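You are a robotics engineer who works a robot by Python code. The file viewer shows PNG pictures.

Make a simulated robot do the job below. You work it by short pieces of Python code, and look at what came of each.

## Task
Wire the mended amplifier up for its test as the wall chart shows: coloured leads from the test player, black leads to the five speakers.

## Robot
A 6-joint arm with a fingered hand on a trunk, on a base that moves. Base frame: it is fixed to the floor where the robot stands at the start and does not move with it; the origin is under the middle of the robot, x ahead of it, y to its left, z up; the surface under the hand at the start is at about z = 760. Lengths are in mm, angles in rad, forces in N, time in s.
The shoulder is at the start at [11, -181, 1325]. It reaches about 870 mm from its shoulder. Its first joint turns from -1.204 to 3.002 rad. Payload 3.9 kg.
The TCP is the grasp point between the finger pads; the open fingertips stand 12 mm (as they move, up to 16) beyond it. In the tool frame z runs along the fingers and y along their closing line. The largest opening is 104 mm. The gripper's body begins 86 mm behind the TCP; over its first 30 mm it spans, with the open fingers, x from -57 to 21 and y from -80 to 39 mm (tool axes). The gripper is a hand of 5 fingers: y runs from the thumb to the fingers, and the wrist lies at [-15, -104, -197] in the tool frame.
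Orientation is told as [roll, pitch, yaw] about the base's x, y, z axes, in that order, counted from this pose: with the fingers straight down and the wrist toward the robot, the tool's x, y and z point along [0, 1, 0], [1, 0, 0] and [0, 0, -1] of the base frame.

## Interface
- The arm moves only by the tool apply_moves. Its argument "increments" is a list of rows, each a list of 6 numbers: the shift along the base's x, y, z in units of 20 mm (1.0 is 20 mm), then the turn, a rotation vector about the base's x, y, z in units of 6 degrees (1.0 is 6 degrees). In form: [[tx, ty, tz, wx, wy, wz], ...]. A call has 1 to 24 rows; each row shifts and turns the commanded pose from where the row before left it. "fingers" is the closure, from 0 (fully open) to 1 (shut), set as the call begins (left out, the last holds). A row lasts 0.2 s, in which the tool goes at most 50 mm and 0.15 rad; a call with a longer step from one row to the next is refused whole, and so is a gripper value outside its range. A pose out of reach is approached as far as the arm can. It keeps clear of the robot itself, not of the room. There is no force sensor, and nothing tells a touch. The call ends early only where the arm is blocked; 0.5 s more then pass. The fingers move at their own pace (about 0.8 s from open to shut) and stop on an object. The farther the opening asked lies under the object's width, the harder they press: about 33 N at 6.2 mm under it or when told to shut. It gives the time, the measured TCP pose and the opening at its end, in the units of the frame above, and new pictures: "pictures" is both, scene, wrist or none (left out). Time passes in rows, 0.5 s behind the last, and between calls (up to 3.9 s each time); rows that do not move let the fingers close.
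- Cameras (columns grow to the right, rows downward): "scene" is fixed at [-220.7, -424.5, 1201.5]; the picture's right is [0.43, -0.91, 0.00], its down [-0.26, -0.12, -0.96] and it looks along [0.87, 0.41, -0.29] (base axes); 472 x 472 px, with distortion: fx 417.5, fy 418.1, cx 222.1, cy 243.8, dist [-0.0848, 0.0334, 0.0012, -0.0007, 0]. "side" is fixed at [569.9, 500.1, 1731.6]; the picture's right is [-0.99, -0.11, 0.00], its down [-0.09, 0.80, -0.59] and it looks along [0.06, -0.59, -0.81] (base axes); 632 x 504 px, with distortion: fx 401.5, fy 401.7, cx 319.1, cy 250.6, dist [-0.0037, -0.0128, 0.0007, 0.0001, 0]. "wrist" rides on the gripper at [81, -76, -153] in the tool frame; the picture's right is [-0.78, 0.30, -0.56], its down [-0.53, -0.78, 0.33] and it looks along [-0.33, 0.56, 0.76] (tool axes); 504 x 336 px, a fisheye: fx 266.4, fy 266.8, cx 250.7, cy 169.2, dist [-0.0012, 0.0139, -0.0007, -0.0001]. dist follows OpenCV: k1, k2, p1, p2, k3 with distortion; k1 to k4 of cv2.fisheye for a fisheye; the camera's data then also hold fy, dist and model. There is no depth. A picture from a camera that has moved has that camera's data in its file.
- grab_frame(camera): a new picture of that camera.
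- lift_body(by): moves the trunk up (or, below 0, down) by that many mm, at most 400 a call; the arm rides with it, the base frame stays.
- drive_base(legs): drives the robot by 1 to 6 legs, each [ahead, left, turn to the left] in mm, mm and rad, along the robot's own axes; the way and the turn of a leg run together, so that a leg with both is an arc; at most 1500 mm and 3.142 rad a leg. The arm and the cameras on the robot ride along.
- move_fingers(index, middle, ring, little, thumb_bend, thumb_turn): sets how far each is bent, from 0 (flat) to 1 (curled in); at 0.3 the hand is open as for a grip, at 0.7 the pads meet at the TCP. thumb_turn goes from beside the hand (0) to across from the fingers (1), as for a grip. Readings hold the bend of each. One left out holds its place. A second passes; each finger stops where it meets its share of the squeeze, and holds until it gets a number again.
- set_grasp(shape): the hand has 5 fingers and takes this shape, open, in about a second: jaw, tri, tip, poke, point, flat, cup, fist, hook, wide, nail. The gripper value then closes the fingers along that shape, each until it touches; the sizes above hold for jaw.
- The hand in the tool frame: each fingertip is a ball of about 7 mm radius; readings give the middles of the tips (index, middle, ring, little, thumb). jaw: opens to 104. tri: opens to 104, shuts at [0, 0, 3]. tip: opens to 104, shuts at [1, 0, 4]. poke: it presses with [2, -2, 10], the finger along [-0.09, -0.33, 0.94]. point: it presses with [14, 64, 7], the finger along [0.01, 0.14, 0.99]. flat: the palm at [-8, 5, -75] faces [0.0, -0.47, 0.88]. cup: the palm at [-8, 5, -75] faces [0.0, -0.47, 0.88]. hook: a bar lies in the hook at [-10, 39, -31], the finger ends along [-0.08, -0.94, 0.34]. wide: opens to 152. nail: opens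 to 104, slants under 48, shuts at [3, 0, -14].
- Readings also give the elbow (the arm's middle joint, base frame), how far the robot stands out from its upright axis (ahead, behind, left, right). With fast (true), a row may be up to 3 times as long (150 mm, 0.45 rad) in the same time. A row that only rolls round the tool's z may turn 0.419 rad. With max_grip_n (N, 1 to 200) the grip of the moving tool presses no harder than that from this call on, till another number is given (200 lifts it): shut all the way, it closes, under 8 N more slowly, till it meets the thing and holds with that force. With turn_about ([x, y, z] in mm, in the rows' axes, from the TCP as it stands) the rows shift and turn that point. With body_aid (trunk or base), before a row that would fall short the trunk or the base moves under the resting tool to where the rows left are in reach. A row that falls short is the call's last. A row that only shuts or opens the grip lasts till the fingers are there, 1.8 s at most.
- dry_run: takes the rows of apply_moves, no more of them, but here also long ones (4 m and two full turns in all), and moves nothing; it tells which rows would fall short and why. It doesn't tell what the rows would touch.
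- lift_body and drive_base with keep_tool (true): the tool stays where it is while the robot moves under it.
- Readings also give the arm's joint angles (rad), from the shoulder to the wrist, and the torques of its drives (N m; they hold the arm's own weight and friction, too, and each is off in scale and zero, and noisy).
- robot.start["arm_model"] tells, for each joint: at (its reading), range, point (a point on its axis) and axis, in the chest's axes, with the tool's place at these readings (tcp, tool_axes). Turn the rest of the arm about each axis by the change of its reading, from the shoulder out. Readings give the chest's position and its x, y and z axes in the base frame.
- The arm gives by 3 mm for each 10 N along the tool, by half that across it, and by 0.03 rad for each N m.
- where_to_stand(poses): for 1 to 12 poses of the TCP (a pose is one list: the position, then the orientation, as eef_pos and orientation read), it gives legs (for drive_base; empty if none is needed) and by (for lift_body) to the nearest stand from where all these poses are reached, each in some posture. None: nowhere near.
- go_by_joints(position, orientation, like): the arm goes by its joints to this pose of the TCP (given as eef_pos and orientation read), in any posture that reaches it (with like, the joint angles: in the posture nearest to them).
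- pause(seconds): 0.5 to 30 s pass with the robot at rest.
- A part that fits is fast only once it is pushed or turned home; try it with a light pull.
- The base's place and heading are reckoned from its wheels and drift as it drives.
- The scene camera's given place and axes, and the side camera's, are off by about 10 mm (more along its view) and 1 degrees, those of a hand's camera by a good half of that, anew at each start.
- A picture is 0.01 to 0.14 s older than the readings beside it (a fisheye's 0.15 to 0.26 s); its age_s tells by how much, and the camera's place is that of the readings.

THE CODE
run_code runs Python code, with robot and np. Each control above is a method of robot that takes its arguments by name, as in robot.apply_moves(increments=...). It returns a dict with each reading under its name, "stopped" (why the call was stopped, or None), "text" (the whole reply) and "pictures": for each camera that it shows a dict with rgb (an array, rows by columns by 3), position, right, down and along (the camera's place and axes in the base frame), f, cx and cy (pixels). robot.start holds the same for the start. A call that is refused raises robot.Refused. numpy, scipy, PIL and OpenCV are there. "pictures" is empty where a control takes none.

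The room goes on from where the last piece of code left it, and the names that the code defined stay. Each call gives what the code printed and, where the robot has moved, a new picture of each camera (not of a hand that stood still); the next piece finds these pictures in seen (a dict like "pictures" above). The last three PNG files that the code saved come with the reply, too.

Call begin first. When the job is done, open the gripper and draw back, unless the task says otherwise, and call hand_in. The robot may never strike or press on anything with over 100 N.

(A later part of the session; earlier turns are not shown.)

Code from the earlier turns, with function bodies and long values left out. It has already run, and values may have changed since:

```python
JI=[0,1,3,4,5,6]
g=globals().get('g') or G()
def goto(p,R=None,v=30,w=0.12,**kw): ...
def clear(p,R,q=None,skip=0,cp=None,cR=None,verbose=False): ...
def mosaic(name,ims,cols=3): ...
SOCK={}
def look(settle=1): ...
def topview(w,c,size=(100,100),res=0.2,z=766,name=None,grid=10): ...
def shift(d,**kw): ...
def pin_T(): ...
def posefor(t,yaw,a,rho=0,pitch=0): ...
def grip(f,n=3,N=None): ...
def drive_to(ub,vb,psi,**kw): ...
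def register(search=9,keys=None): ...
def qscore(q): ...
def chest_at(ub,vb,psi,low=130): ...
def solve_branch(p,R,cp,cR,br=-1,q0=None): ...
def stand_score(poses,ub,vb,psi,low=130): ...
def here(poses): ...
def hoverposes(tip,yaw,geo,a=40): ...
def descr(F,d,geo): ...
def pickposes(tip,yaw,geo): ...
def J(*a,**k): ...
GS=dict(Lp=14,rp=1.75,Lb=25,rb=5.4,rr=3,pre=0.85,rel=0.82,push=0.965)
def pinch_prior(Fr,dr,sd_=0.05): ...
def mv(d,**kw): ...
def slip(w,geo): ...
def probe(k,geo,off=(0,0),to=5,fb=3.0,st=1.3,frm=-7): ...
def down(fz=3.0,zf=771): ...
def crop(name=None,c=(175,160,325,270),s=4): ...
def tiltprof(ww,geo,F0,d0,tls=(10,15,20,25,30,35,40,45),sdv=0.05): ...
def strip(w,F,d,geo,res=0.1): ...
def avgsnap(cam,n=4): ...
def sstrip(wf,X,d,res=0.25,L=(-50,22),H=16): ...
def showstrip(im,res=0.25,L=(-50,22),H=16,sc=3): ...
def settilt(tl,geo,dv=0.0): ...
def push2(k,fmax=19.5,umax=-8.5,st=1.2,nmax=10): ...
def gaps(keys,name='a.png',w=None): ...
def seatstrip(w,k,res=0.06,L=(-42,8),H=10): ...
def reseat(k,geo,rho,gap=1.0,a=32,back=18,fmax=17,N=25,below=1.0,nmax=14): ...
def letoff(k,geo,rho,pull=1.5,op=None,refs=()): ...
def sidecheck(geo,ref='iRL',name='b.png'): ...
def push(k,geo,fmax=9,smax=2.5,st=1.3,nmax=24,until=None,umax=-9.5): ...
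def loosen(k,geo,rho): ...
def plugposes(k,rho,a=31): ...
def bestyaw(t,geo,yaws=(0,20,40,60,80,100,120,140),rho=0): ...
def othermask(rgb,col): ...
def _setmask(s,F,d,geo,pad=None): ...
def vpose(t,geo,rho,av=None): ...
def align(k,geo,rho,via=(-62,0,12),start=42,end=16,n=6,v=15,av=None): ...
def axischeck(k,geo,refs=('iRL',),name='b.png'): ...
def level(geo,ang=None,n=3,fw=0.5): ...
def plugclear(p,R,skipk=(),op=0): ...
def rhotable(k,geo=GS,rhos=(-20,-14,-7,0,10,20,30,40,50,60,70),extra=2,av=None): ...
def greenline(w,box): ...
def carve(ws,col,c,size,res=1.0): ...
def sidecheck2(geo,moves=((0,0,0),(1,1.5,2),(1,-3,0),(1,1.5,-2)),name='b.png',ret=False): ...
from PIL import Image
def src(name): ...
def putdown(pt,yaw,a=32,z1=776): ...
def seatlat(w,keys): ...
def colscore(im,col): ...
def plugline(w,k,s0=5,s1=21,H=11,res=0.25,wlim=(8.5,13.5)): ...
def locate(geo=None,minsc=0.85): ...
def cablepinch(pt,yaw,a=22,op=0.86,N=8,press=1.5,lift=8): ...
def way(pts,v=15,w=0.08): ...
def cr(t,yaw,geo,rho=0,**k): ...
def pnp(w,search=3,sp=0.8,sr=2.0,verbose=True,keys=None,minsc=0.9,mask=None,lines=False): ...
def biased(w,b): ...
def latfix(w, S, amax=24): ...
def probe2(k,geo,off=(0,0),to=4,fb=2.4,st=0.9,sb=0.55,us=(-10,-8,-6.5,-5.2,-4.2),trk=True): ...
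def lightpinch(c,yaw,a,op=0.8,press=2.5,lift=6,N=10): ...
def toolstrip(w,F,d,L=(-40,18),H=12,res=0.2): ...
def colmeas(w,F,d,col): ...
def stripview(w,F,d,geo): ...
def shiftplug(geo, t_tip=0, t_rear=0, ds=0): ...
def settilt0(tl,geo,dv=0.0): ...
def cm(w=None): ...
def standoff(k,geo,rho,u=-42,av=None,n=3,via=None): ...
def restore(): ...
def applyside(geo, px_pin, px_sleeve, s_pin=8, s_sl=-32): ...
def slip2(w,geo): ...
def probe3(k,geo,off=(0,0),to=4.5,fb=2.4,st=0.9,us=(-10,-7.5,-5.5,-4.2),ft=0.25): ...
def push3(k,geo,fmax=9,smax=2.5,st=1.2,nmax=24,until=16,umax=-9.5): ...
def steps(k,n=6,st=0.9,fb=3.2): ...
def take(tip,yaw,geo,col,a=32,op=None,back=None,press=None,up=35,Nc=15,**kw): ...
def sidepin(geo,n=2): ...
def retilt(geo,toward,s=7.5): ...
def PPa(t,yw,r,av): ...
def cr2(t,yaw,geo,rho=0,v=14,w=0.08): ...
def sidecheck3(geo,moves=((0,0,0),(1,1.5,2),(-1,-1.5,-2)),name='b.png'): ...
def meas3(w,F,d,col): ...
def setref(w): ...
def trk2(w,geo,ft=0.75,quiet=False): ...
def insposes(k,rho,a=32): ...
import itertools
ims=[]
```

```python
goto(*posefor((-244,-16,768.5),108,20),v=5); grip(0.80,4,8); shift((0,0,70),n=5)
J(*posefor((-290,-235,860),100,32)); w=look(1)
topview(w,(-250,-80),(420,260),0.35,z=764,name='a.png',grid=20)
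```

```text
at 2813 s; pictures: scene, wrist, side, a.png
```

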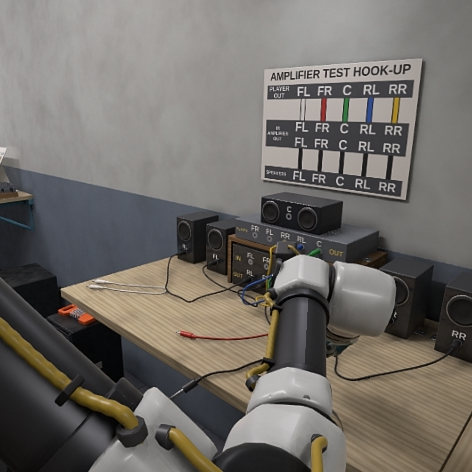

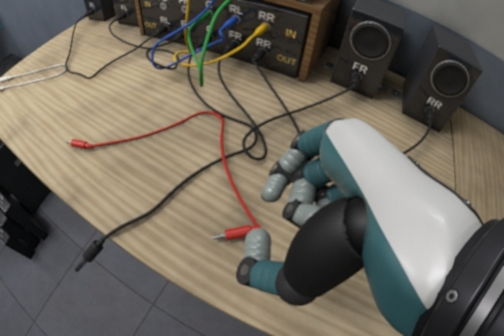

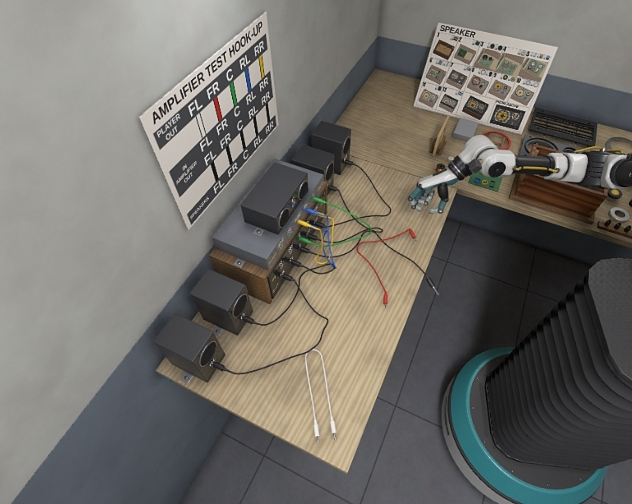

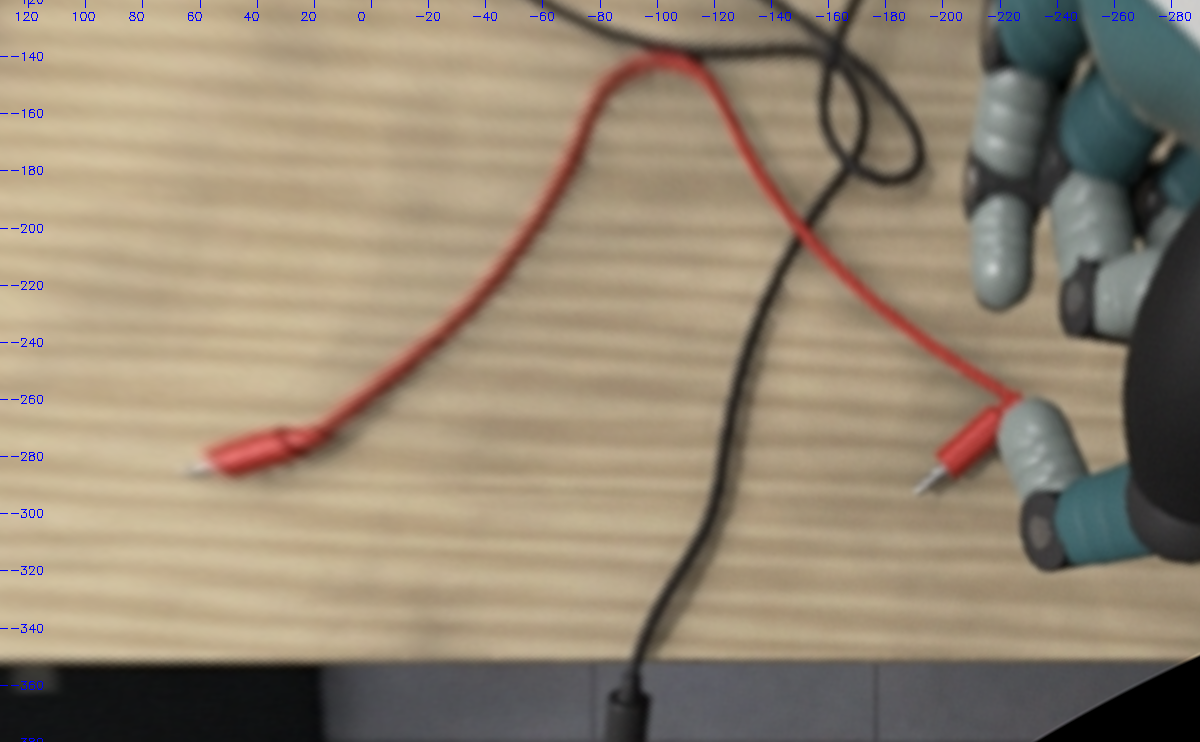

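```python
print(here(pickposes((-293,-190),132,GS)))
ok=take((-293,-190),132,GS,'red',a=22,a2=33); print(ok)
```

```text
[np.float64(0.46), np.float64(0.37)]
coarse 0.48 plug tip [-293.4 -189.7] yaw 132.0 moved [ 0.1 -0.7] -0.0
plug tip [-292.9 -190.1] yaw 132.0 moved [ 0.5 -0.4] -0.0
tilt 22 tips above table 8.0 rings 0 [-0.4 -0.   3.6]
opening before leaning 9.4
  a 26 [-0.2 -1.1  1.4] 8.1
  a 29 [-1.2 -2.4  2.6] 8.1
  a 33 [ 0.1 -4.   5.6] 8.0
tips [4.4, 10.8, -14.2] [2.9, -11.4, -15.2]
table tip [28.7  7.1  4.5] F [17.3  4.  -2.5] tilt 31.6 side 13.4 rms 1.32 grip at 18.5, axis below 3.2
lift  tip [28.8  3.6  4.6] F [17.2  1.8 -2.5] tilt 31.4 side 7.5 rms 1.25 tips [  4.4  10.8 -14.2] [  1.3 -10.1 -16. ]
opening 7.1 5.4 tip [28.8  2.7  4.7] F [17.2  1.2 -2.4] tilt 31.4 side 6.2 rms 1.17
True
at 2835 s; pictures: scene, wrist, side, a.png
```

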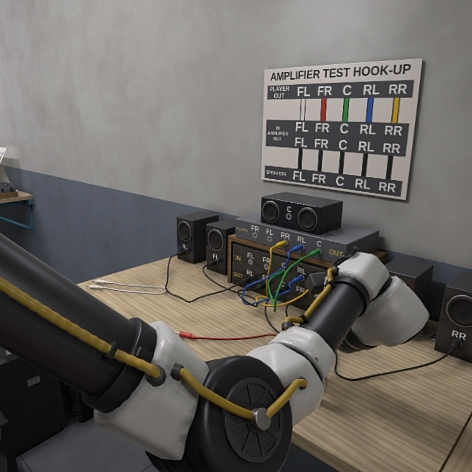

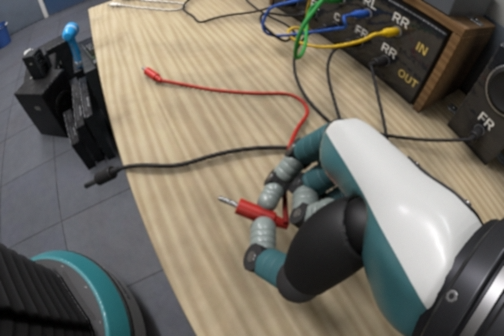

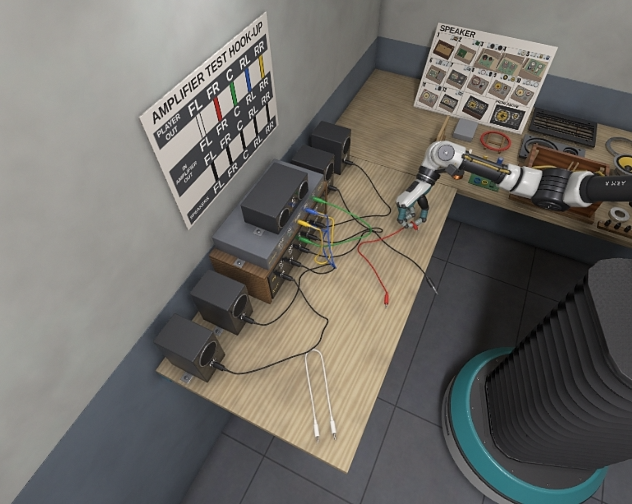

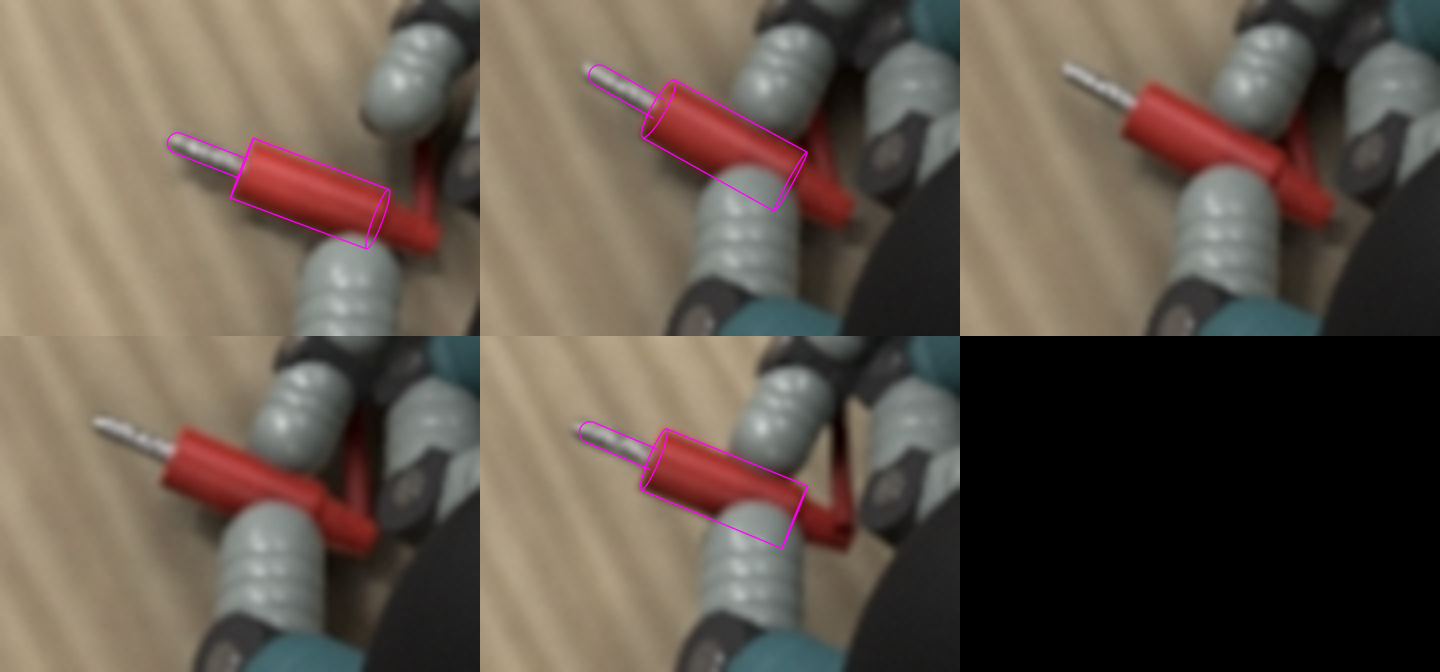

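```python
setref(g.w)
def insposes(k,rho,a=32): 
    S=SOCK[k]; return [posefor(S+[-70,0,10],0,a,rho),posefor(S+[-45,0,0],0,a,rho),posefor(S+[-16,0,0],0,a,rho)]
sts=[(-780,200,35),(-780,240,35),(-780,300,35),(-780,240,42),(-780,160,42)]
print('ins iFR',['%.2f'%stand_score(insposes('iFR',-12),*st) for st in sts])
print('ins iFL',['%.2f'%stand_score(insposes('iFL',-12),*st) for st in sts])
print('ins pFL',['%.2f'%stand_score(insposes('pFL',-12),*st) for st in sts])
print('ins pFR',['%.2f'%stand_score(insposes('pFR',-12),*st) for st in sts])
for tip,yw in [((-285,66),105),((-200,110),90),((-190,110),70),((-200,130),80),((-210,100),100)]:
    ps=pickposes(tip,yw,GS); print(tip,yw,here(ps),['%.2f'%stand_score(ps,*st) for st in sts])
for rho in (-24,-18,-12,-6,0):
    for kk in ('iFR','iFL','pFL','pFR'):
        p,R=posefor(SOCK[kk]+[-16,0,0],0,32,rho); print(kk,rho,plugclear(p,R,op=3),clear(p,R,skip=6),end=' | ')
    print()
```

```text
ref {'pin': 0.52, 'th': 1.2, 'front': 0.12, 'ax': 0.1}
ins iFR ['0.22', '0.25', '0.28', '0.27', '0.26']
ins iFL ['0.17', '0.21', '0.26', '0.26', '0.20']
ins pFL ['0.23', '0.23', '0.24', '0.11', '0.12']
ins pFR ['0.23', '0.23', '0.23', '0.11', '0.14']
(-285, 66) 105 [0.14, 0.12] ['-9.00', '-9.00', '-9.00', '-9.00', '-9.00']
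(-200, 110) 90 [0.07, 0.09] ['-9.00', '-9.00', '-9.00', '-9.00', '-9.00']
(-190, 110) 70 [-0.08, -0.01] ['-9.00', '-9.00', '-9.00', '-9.00', '-9.00']
(-200, 130) 80 [-0.05, 0.0] ['-9.00', '-9.00', '-9.00', '-9.00', '-9.00']
(-210, 100) 100 [0.16, 0.16] ['-9.00', '-9.00', '-9.00', '-9.00', '-9.00']
iFR -24 (15.3, 'iC', 2) (19.0, 'amp', 8) | iFL -24 (31.3, 'oRL', 1) (19.0, 'amp', 8) | pFL -24 (11.2, 'pRR', 2) (25.0, 'player', 8) | pFR -24 (49.6, 'pRR', 4) (25.0, 'player', 8) | 
iFR -18 (11.7, 'iC', 2) (19.0, 'amp', 8) | iFL -18 (32.9, 'oRL', 1) (19.0, 'amp', 8) | pFL -18 (7.5, 'pRR', 2) (25.0, 'player', 8) | pFR -18 (45.0, 'pRR', 4) (25.0, 'player', 8) | 
iFR -12 (8.4, 'iC', 2) (19.0, 'amp', 8) | iFL -12 (34.5, 'oRL', 1) (19.0, 'amp', 8) | pFL -12 (3.9, 'pRR', 2) (25.0, 'player', 8) | pFR -12 (40.6, 'pRR', 4) (25.0, 'player', 8) | 
iFR -6 (5.4, 'iC', 2) (19.0, 'amp', 8) | iFL -6 (36.2, 'oRL', 1) (19.0, 'amp', 8) | pFL -6 (0.5, 'pRR', 2) (25.0, 'player', 8) | pFR -6 (36.7, 'pRR', 4) (25.0, 'player', 8) | 
iFR 0 (0.8, 'iC', 4) (19.0, 'amp', 6) | iFL 0 (37.5, 'oRL', 0) (19.0, 'amp', 6) | pFL 0 (-2.4, 'pRR', 2) (25.0, 'player', 8) | pFR 0 (33.3, 'pRR', 4) (25.0, 'player', 8) |
at 2835 s; pictures: none, as the robot has not moved
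```

```python
for tip,yw in [((-285,66),105),((-200,110),90),((-190,110),70),((-170,90),45)]:
    ps=pickposes(tip,yw,GS); res=[]
    for st in itertools.product((-745,-780,-820),(-40,20,70,120,170),(28,35,42,50)):
        s2=stand_score(insposes('iFR',-12),*st)
        if s2<0.08: continue
        s1=stand_score(ps,*st); res.append((round(min(s1,s2),2),round(s1,2),round(s2,2),st))
    res.sort(reverse=True); print(tip,yw,res[:5])
```

```text
(-285, 66) 105 [(-9, -9, 0.29, (-745, 170, 35)), (-9, -9, 0.26, (-780, 170, 42)), (-9, -9, np.float64(0.25), (-745, 120, 35)), (-9, -9, np.float64(0.23), (-745, 170, 28)), (-9, -9, 0.21, (-745, 70, 42))]
(-200, 110) 90 [(np.float64(0.25), 0.3, np.float64(0.25), (-745, 120, 35)), (np.float64(0.23), 0.32, np.float64(0.23), (-745, 170, 28)), (0.21, 0.28, 0.21, (-745, 70, 42)), (np.float64(0.17), 0.27, np.float64(0.17), (-745, 70, 35)), (np.float64(0.16), 0.3, np.float64(0.16), (-745, 120, 28))]
(-190, 110) 70 [(np.float64(0.23), 0.25, np.float64(0.23), (-745, 170, 28)), (0.23, 0.23, np.float64(0.25), (-745, 120, 35)), (np.float64(0.21), 0.3, np.float64(0.21), (-780, 120, 42)), (0.21, 0.22, 0.21, (-745, 70, 42)), (0.2, 0.21, 0.2, (-745, 120, 42))]
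(-170, 90) 45 [(0.26, 0.28, 0.26, (-780, 170, 42)), (0.26, 0.26, 0.29, (-745, 170, 35)), (np.float64(0.21), 0.33, np.float64(0.21), (-780, 120, 42)), (0.2, 0.23, 0.2, (-745, 120, 42)), (np.float64(0.19), 0.34, np.float64(0.19), (-780, 170, 35))]
at 2835 s; pictures: none, as the robot has not moved
```

```python
g.cims=[]
def st_(t,yaw,a=32,v=14):
    J(*posefor(t,yaw,a),v=v,w=0.08); w_=look(0); trk2(w_,GS); g.cims.append(w_['rgb'])
st_((-280,-130,822),120); st_((-275,-40,822),108); st_((-240,30,812),100); st_((-203,80,795),98)
mosaic('a.png',g.cims,2)
```

```text
trk pinch -0.19 pin -1.40 front -0.93 rot -2.9 tip [27.   1.9  6.9] F [16.1  0.7 -1.2] tilt 36.4 side 5.3 rms 0.00 open 5.3
  trk pinch -0.26 pin -1.53 front -0.97 rot -2.9 tip [27.   1.8  6.9] F [16.   0.6 -1.2] tilt 36.4 side 5.3 rms 0.00 open 5.3
  trk pinch -0.33 pin -1.69 front -1.05 rot -3.0 tip [26.9  1.7  6.9] F [16.   0.5 -1.2] tilt 36.7 side 5.3 rms 0.00 open 5.3
  trk pinch -0.72 pin -3.11 front -1.96 rot -5.3 tip [25.3  0.9  8.5] F [15.  -0.2 -0.4] tilt 40.6 side 4.6 rms 0.00 open 5.7
at 2844 s; pictures: scene, wrist, side, a.png
```

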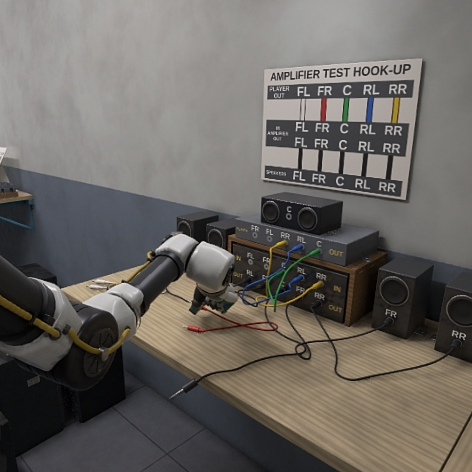

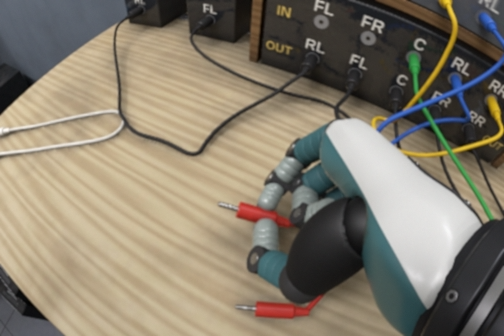

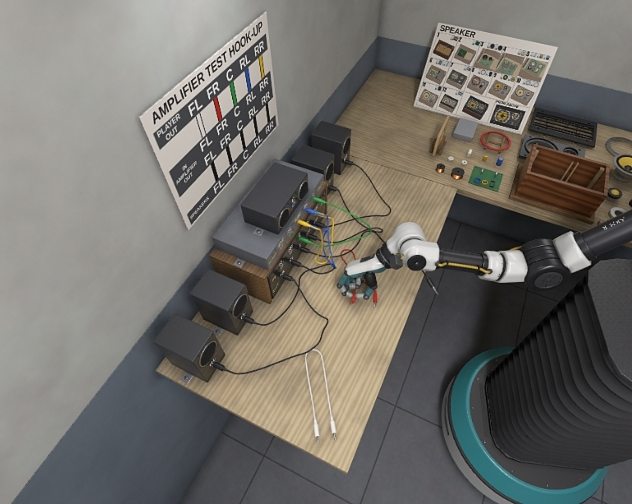

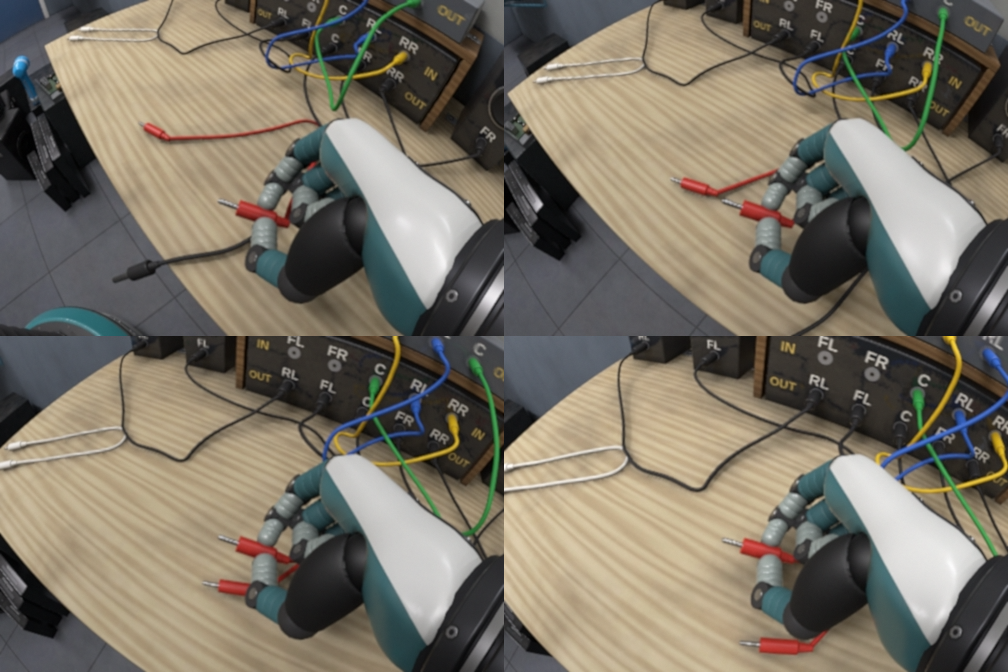

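```python
goto(*posefor((-203,88,778),94,28),v=8); down(fz=2.5,zf=773); grip(0.81,4,8); shift((0,0,40),n=4)
goto(*posefor((-230,50,850),96,32),v=15)
w=look(1); topview(w,(-220,50),(300,200),0.3,z=765,name='a.png',grid=20)
```

```text
down at 7.6 [-0.4  1.   2.6]
at 2855 s; pictures: scene, wrist, side, a.png
```

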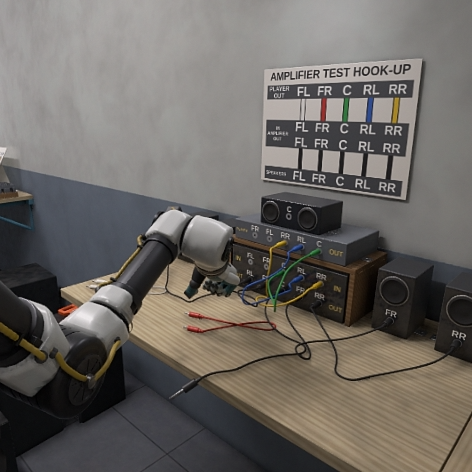

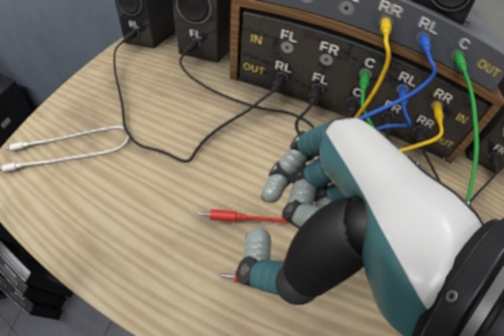

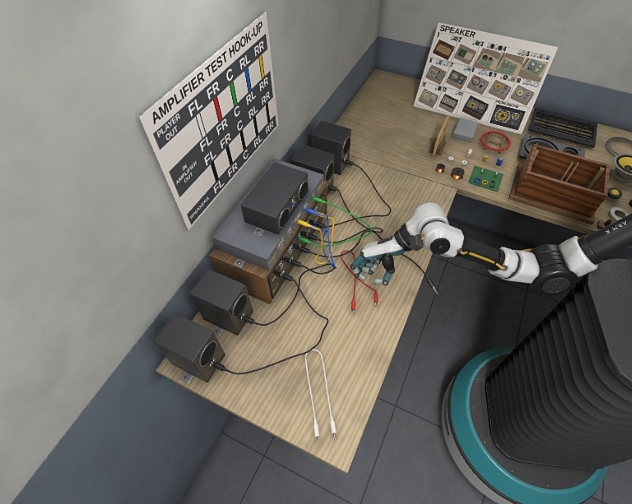

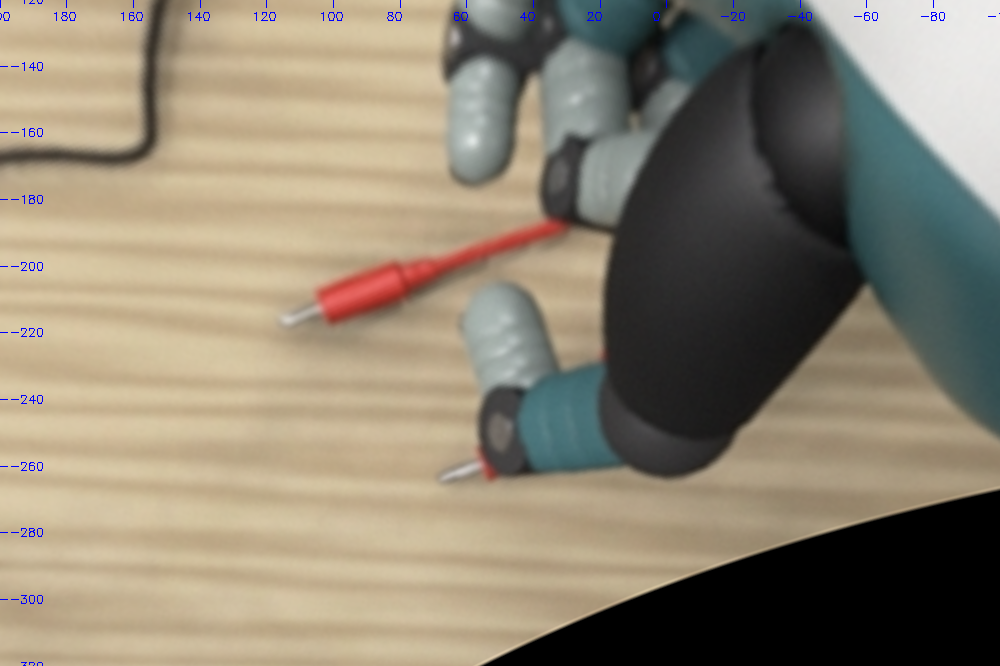

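```python
ps=pickposes((-217,116),108,GS); hp=[posefor((-220,90,880),100,32)]
for st in [(-745,120,35),(-745,140,32),(-745,100,35),(-755,100,35),(-745,120,19),(-800,40,19)]:
    print(st,'%.2f %.2f %.2f'%(stand_score(ps,*st),stand_score(insposes('iFR',-12),*st),stand_score(hp,*st)))
J(*hp[0])
```

```text
(-745, 120, 35) -9.00 0.25 -9.00
(-745, 140, 32) 0.10 0.24 -9.00
(-745, 100, 35) 0.32 0.22 0.21
(-755, 100, 35) 0.35 0.19 0.24
(-745, 120, 19) 0.29 0.02 0.32
(-800, 40, 19) 0.22 -9.00 0.17
at 2856 s; pictures: scene, wrist, side
```

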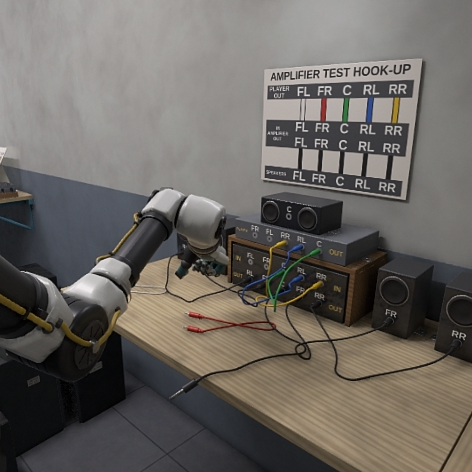

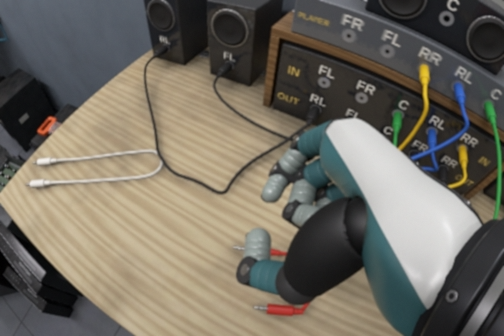

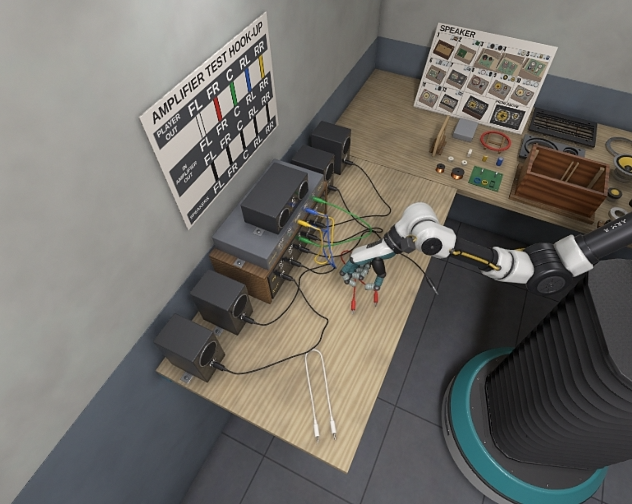

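```python
print(src('solve_branch')); print(src('qscore'))
for st in [(-755,100,35),(-750,95,33),(-745,110,30),(-745,90,35),(-745,80,36)]:
    cp,cR=chest_at(*st,130); out=[]
    for p,R in hoverposes((-217,116),108,GS,32)[:3]+hp:
        q=solve_branch(p,R,cp,cR); out.append(None if q is None else (q[JI].round(2),round(qscore(q),2)))
    print(st,out,'%.2f'%stand_score(insposes('iFR',-12),*st))
```

```text
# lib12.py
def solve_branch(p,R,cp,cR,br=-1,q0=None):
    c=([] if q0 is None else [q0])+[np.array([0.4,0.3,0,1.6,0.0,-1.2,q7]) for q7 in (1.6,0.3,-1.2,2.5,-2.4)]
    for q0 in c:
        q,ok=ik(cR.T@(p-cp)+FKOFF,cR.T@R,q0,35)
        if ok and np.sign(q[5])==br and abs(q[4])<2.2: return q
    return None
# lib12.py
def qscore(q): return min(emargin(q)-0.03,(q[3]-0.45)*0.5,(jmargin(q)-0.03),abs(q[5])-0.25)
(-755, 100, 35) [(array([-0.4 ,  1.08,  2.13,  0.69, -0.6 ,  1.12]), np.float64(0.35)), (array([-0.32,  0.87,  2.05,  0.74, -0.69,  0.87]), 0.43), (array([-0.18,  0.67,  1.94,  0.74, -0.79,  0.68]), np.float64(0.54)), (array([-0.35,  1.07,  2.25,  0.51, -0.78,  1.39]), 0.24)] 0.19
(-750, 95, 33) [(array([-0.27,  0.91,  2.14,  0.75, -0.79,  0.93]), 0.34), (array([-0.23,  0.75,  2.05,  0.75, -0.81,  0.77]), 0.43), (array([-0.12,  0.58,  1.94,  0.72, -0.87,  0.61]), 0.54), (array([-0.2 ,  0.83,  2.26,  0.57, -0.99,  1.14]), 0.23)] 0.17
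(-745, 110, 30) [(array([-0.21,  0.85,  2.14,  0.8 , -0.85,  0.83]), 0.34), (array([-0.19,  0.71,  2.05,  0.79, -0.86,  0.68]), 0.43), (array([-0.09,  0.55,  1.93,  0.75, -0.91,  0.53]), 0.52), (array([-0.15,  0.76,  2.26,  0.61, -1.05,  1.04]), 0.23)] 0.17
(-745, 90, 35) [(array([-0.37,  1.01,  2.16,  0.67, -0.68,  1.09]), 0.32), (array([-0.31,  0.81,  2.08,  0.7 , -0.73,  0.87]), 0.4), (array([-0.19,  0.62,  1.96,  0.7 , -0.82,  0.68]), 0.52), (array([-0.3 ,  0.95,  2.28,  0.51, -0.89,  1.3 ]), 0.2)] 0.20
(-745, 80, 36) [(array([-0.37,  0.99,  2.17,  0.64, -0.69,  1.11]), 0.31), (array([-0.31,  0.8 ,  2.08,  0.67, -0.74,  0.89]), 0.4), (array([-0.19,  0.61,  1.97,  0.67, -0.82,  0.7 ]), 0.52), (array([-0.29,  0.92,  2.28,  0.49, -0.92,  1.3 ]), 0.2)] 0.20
at 2856 s; pictures: none, as the robot has not moved
```

```python
J(*posefor((-205,90,870),90,32))
drive_to(-748,88,35,keep_tool=True); print(pin_T().round(0), g.r['stopped'])
look(2); register(); print(g.q[JI].round(2))
```

```text
base [-753.    87.7   34.6]
[-208.   87.  870.] None
pnp ['iFL', 'iFR', 'pFR', 'pFL'] {} rms 0.03 max 0.03 d(uvz) [4.05 1.95 0.49] rot [2.9 6.4 0.4] sd [0.45 0.9  0.68]
pnp ['iFL', 'iFR', 'pFR', 'pFL'] {} rms 0.04 max 0.06 d(uvz) [-0.2   0.01 -0.  ] rot [ 1.9  3.8 -0.1] sd [0.4  0.61 0.53]
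frame -19.145566146214218 [ 711.87 -162.41    0.13] base [-749.1   89.5   34.6]
[-0.13  0.62  2.23  0.34 -1.14  1.19]
at 2865 s; pictures: scene, wrist, side
```

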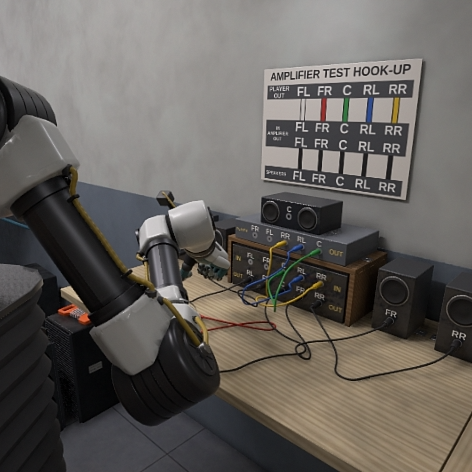

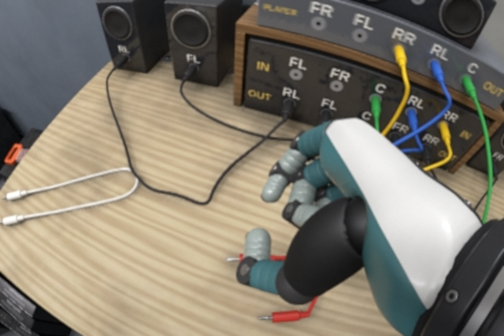

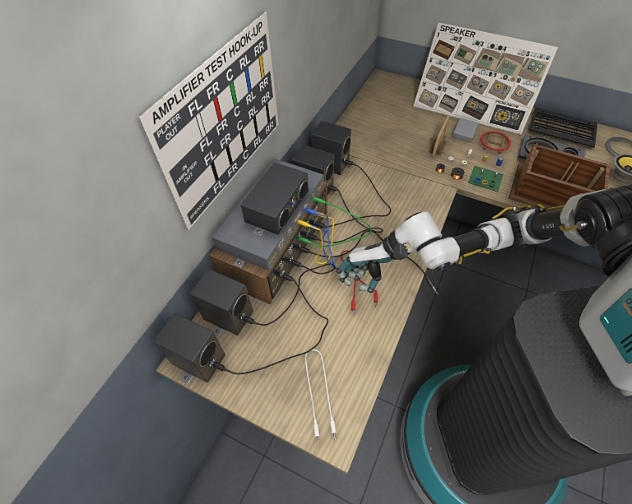

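```python
ok=take((-216,116),108,GS,'red',a=31); print(ok)
```

```text
coarse 0.49 plug tip [-214.9  114.2] yaw 109.8 moved [ 0.9 -0.8] -2.2
plug tip [-214.3  115. ] yaw 110.0 moved [0.6 0.8] 0.3
tilt 31 tips above table 7.4 rings 2 [-2.1 -2.2  7.3]
tips [3.7, 10.2, -15.7] [2.1, -10.6, -17.4]
table tip [32.6 -0.8  4.5] F [20.8 -0.9 -2.4] tilt 30.6 side 0.0 rms 2.13 grip at 22.6, axis below 3.0
lift  tip [32.2 -2.5  5. ] F [20.4 -2.1 -2. ] tilt 31.0 side -1.6 rms 2.00 tips [  2.4  11.4 -14.1] [  2.6 -10.8 -14.9]
opening 7.7 6.6 tip [32.2 -3.1  5.1] F [20.4 -2.6 -1.9] tilt 30.9 side -2.2 rms 1.99
True
at 2884 s; pictures: scene, wrist, side, a.png
```

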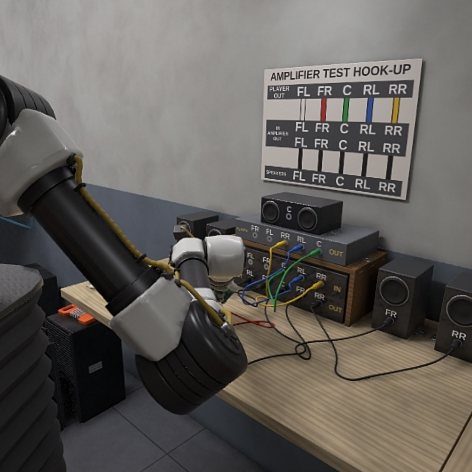

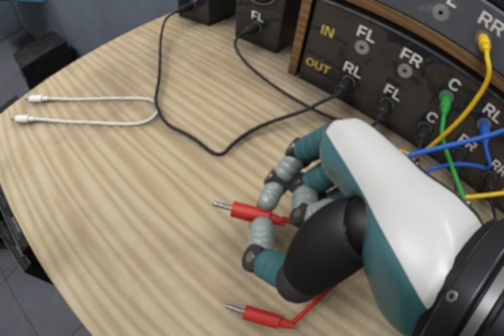

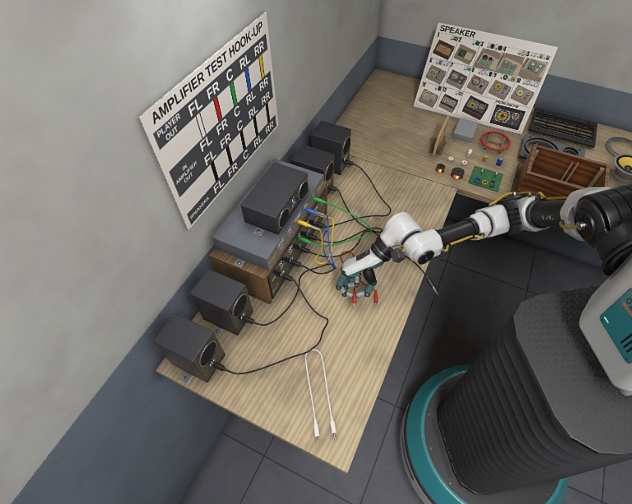

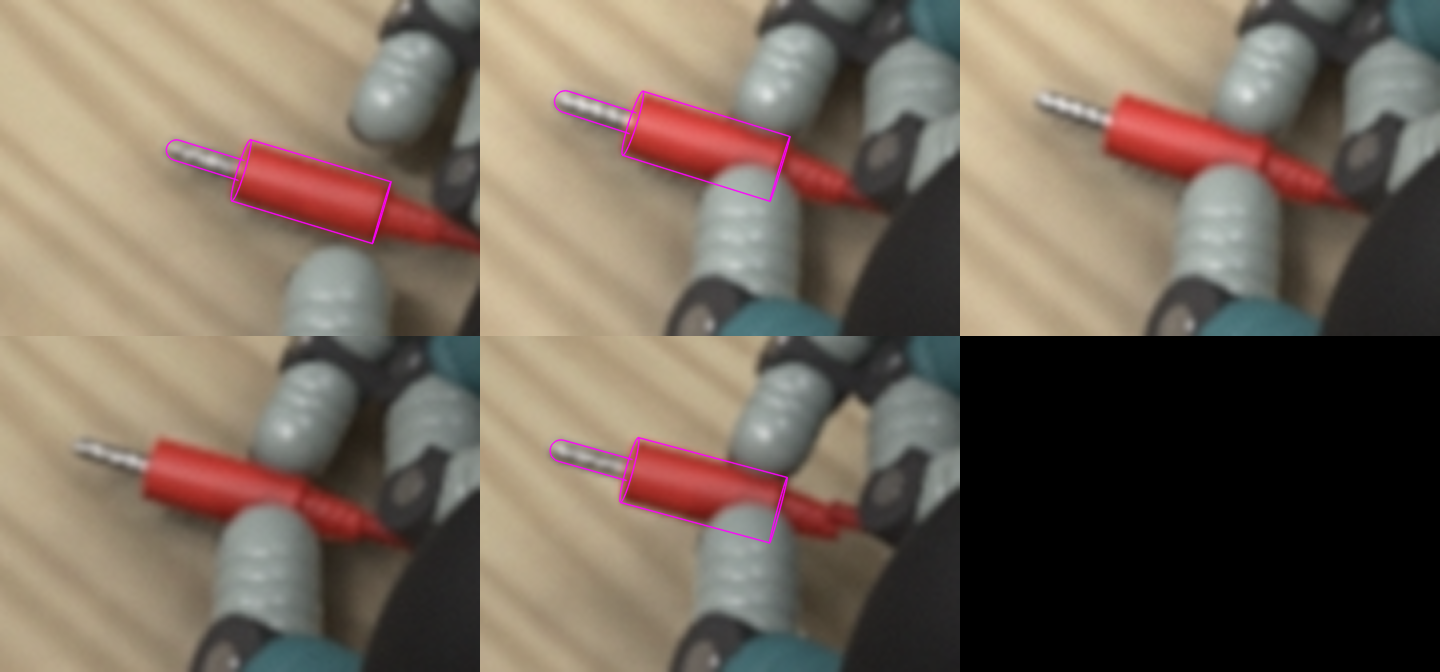

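```python
setref(g.w); g.cims=[]
cr2((-195,125,835),85,GS)
cr2((-145,130,860),50,GS)
cr2((-95,118,875),20,GS,rho=8)
cr2((-62,105,880),10,GS,rho=22)
mosaic('a.png',g.cims,2)
sidecheck3(GS)
```

```text
ref {'pin': 0.13, 'th': 1.21, 'front': None, 'ax': -0.1}
  trk pinch 0.21 pin -0.06 front None rot -0.6 tip [31.9 -3.   5.7] F [20.3 -2.4 -1.6] tilt 31.9 side -2.4 rms 0.00 open 6.6
  trk pinch 0.13 pin 2.34 front None rot 4.5 tip [34.4 -2.2  0.9] F [21.8 -2.  -4.5] tilt 23.1 side -1.0 rms 0.00 open 6.5
  trk pinch 0.19 pin 1.21 front None rot 2.1 tip [33.4 -2.6  3.3] F [21.3 -2.2 -3. ] tilt 27.3 side -1.6 rms 0.00 open 6.1
  trk pinch -0.22 pin 1.36 front None rot 3.2 tip [34.  -2.8  2.2] F [21.7 -2.5 -3.7] tilt 25.3 side -1.3 rms 0.00 open 6.1
t 2897.7 side gain 0.48 rings [4, 4, 4] tip [34.1 -2.8  2.2] F [21.7 -2.5 -3.7] tilt 25.2 side -1.3 rms 0.00 open 6.1 bias [-1.6  0.4 -0.7]
at 2898 s; pictures: scene, wrist, side, a.png, b.png
```

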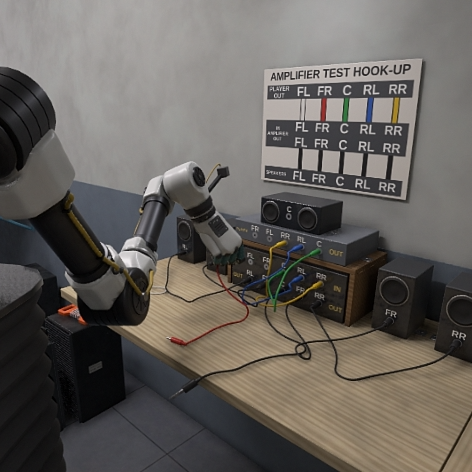

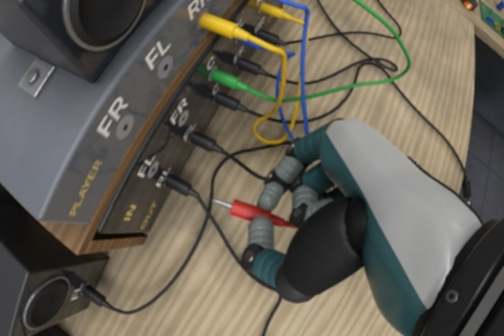

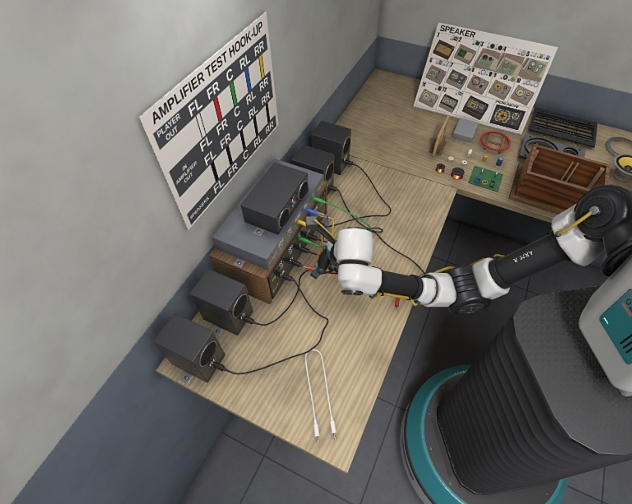

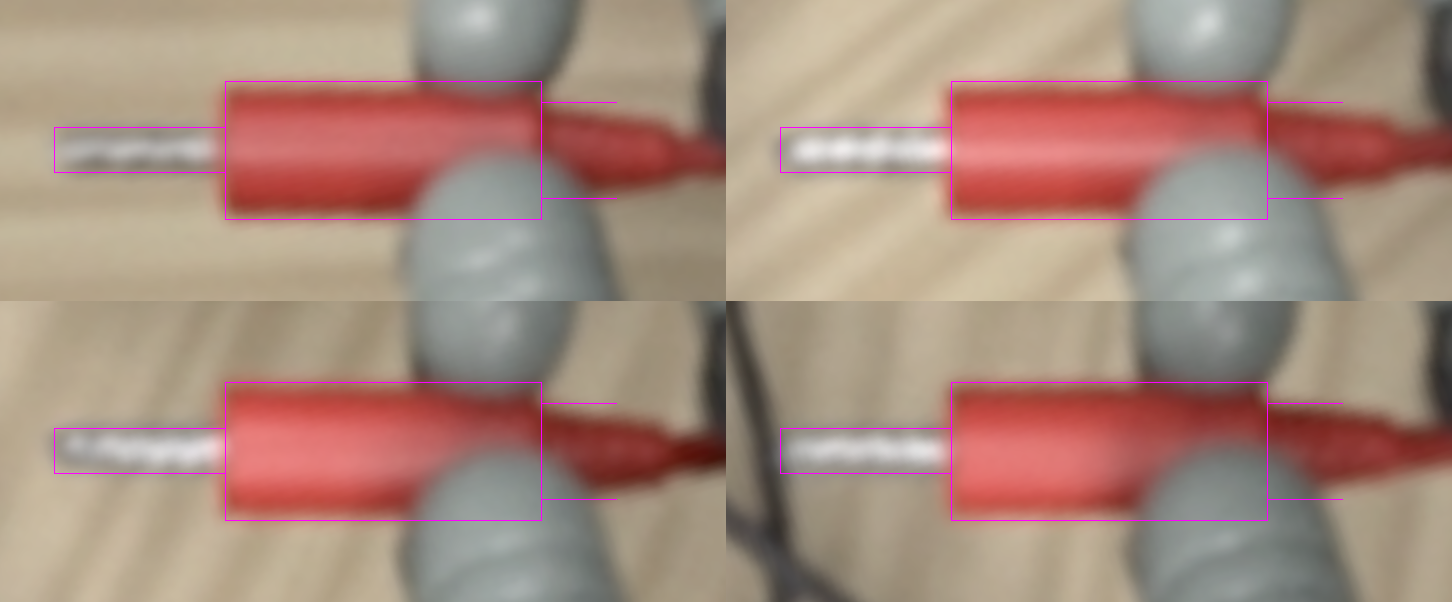

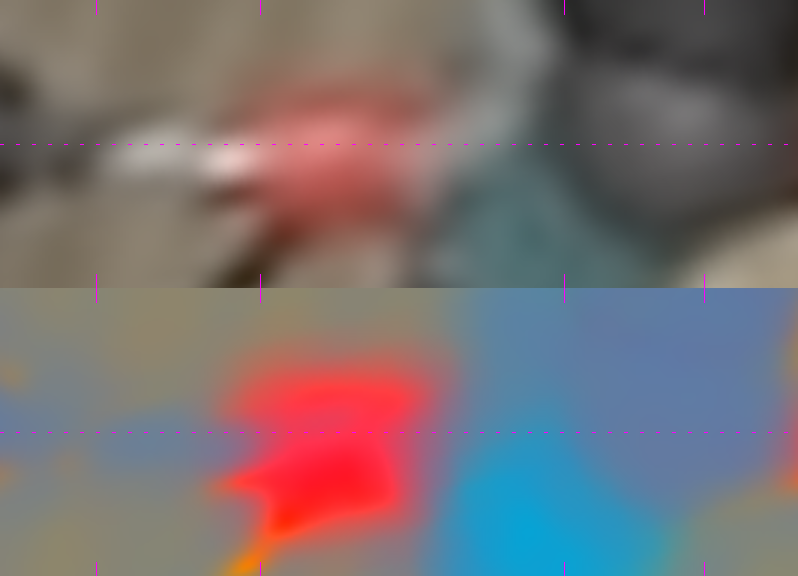

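```python
g.cims=[]; cr2((-62,100,885),10,GS,rho=38); sidecheck3(GS)
```

```text
trk pinch -0.40 pin 0.49 front None rot 1.8 tip [33.4 -3.3  3.6] F [21.3 -2.9 -2.8] tilt 27.8 side -1.7 rms 0.00 open 6.2
t 2901.2 side gain 0.72 rings [4, 3, 4] tip [33.3 -3.3  3.7] F [21.2 -2.9 -2.7] tilt 28.1 side -1.8 rms 0.00 open 6.2 bias [-0.7  0.8 -0.4]
at 2901 s; pictures: scene, wrist, side, b.png
```

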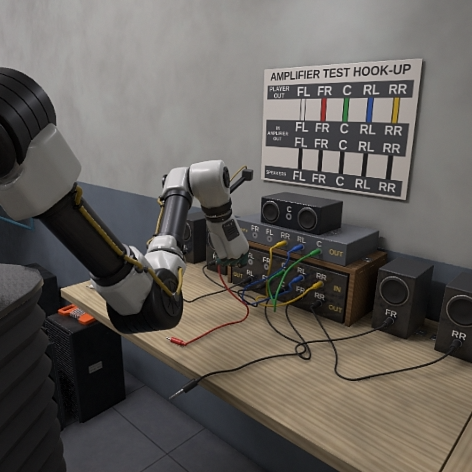

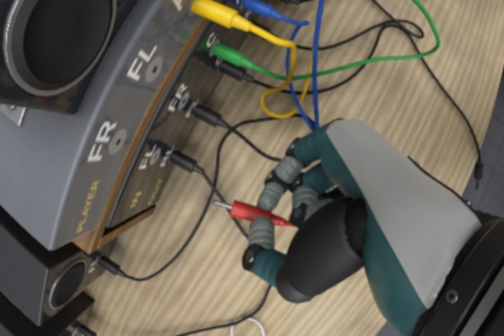

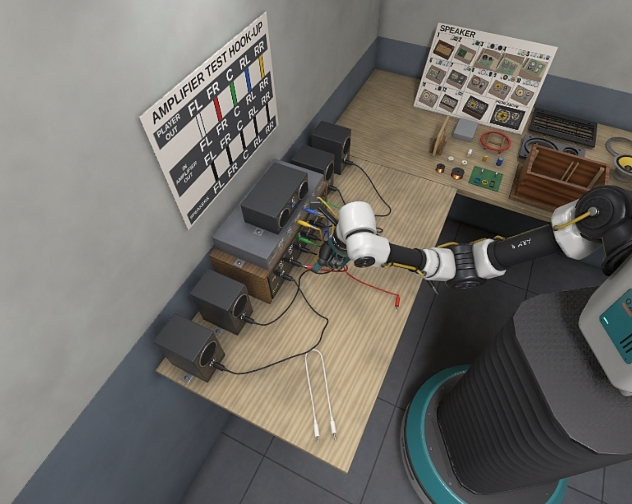

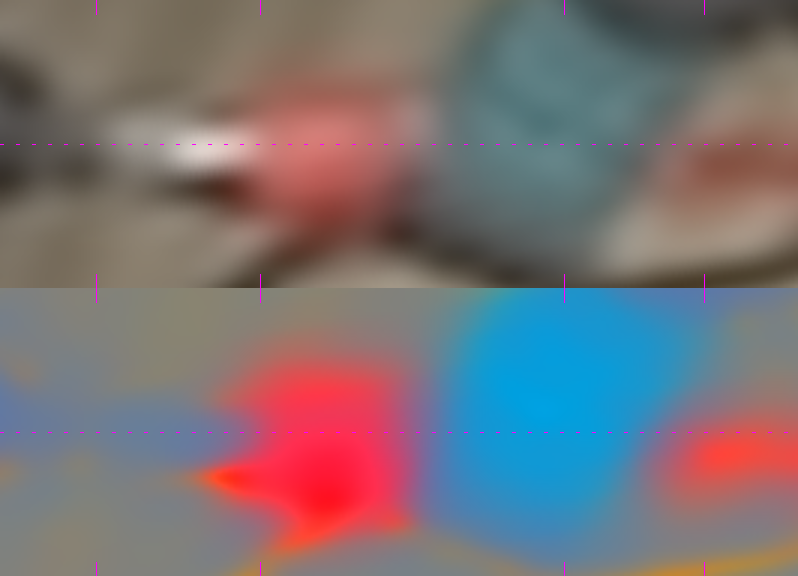

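```python
applyside(GS,-2,-21,8,-36); setref(g.w)
mv((-22,0,0),n=3); o=sidepin(GS); im1=g.simg
mv((-2,-2,3)); o2=sidepin(GS); mosaic('b.png',[im1,g.simg],1); print(descr(g.F,g.d,GS))
Image.fromarray(stripview(g.w,g.F,g.d,GS)).save('a.png')
```

```text
tip toward camera 0.1 dv 1.7 tip [33.2 -3.3  3.6] F [20.8 -2.6 -2.3] tilt 25.5 side -3.0 rms 0.00
ref {'pin': 0.14, 'th': 1.22, 'front': 0.01, 'ax': 0.1}
t 2902.6 pin offset -1.26 mm, along ray -1.76 rings 4
t 2903.6 pin offset -0.79 mm, along ray -1.11 rings 4
tip [33.  -3.3  3.5] F [20.7 -2.6 -2.4] tilt 25.5 side -3.0 rms 0.00
at 2904 s; pictures: scene, wrist, side, b.png, a.png
```

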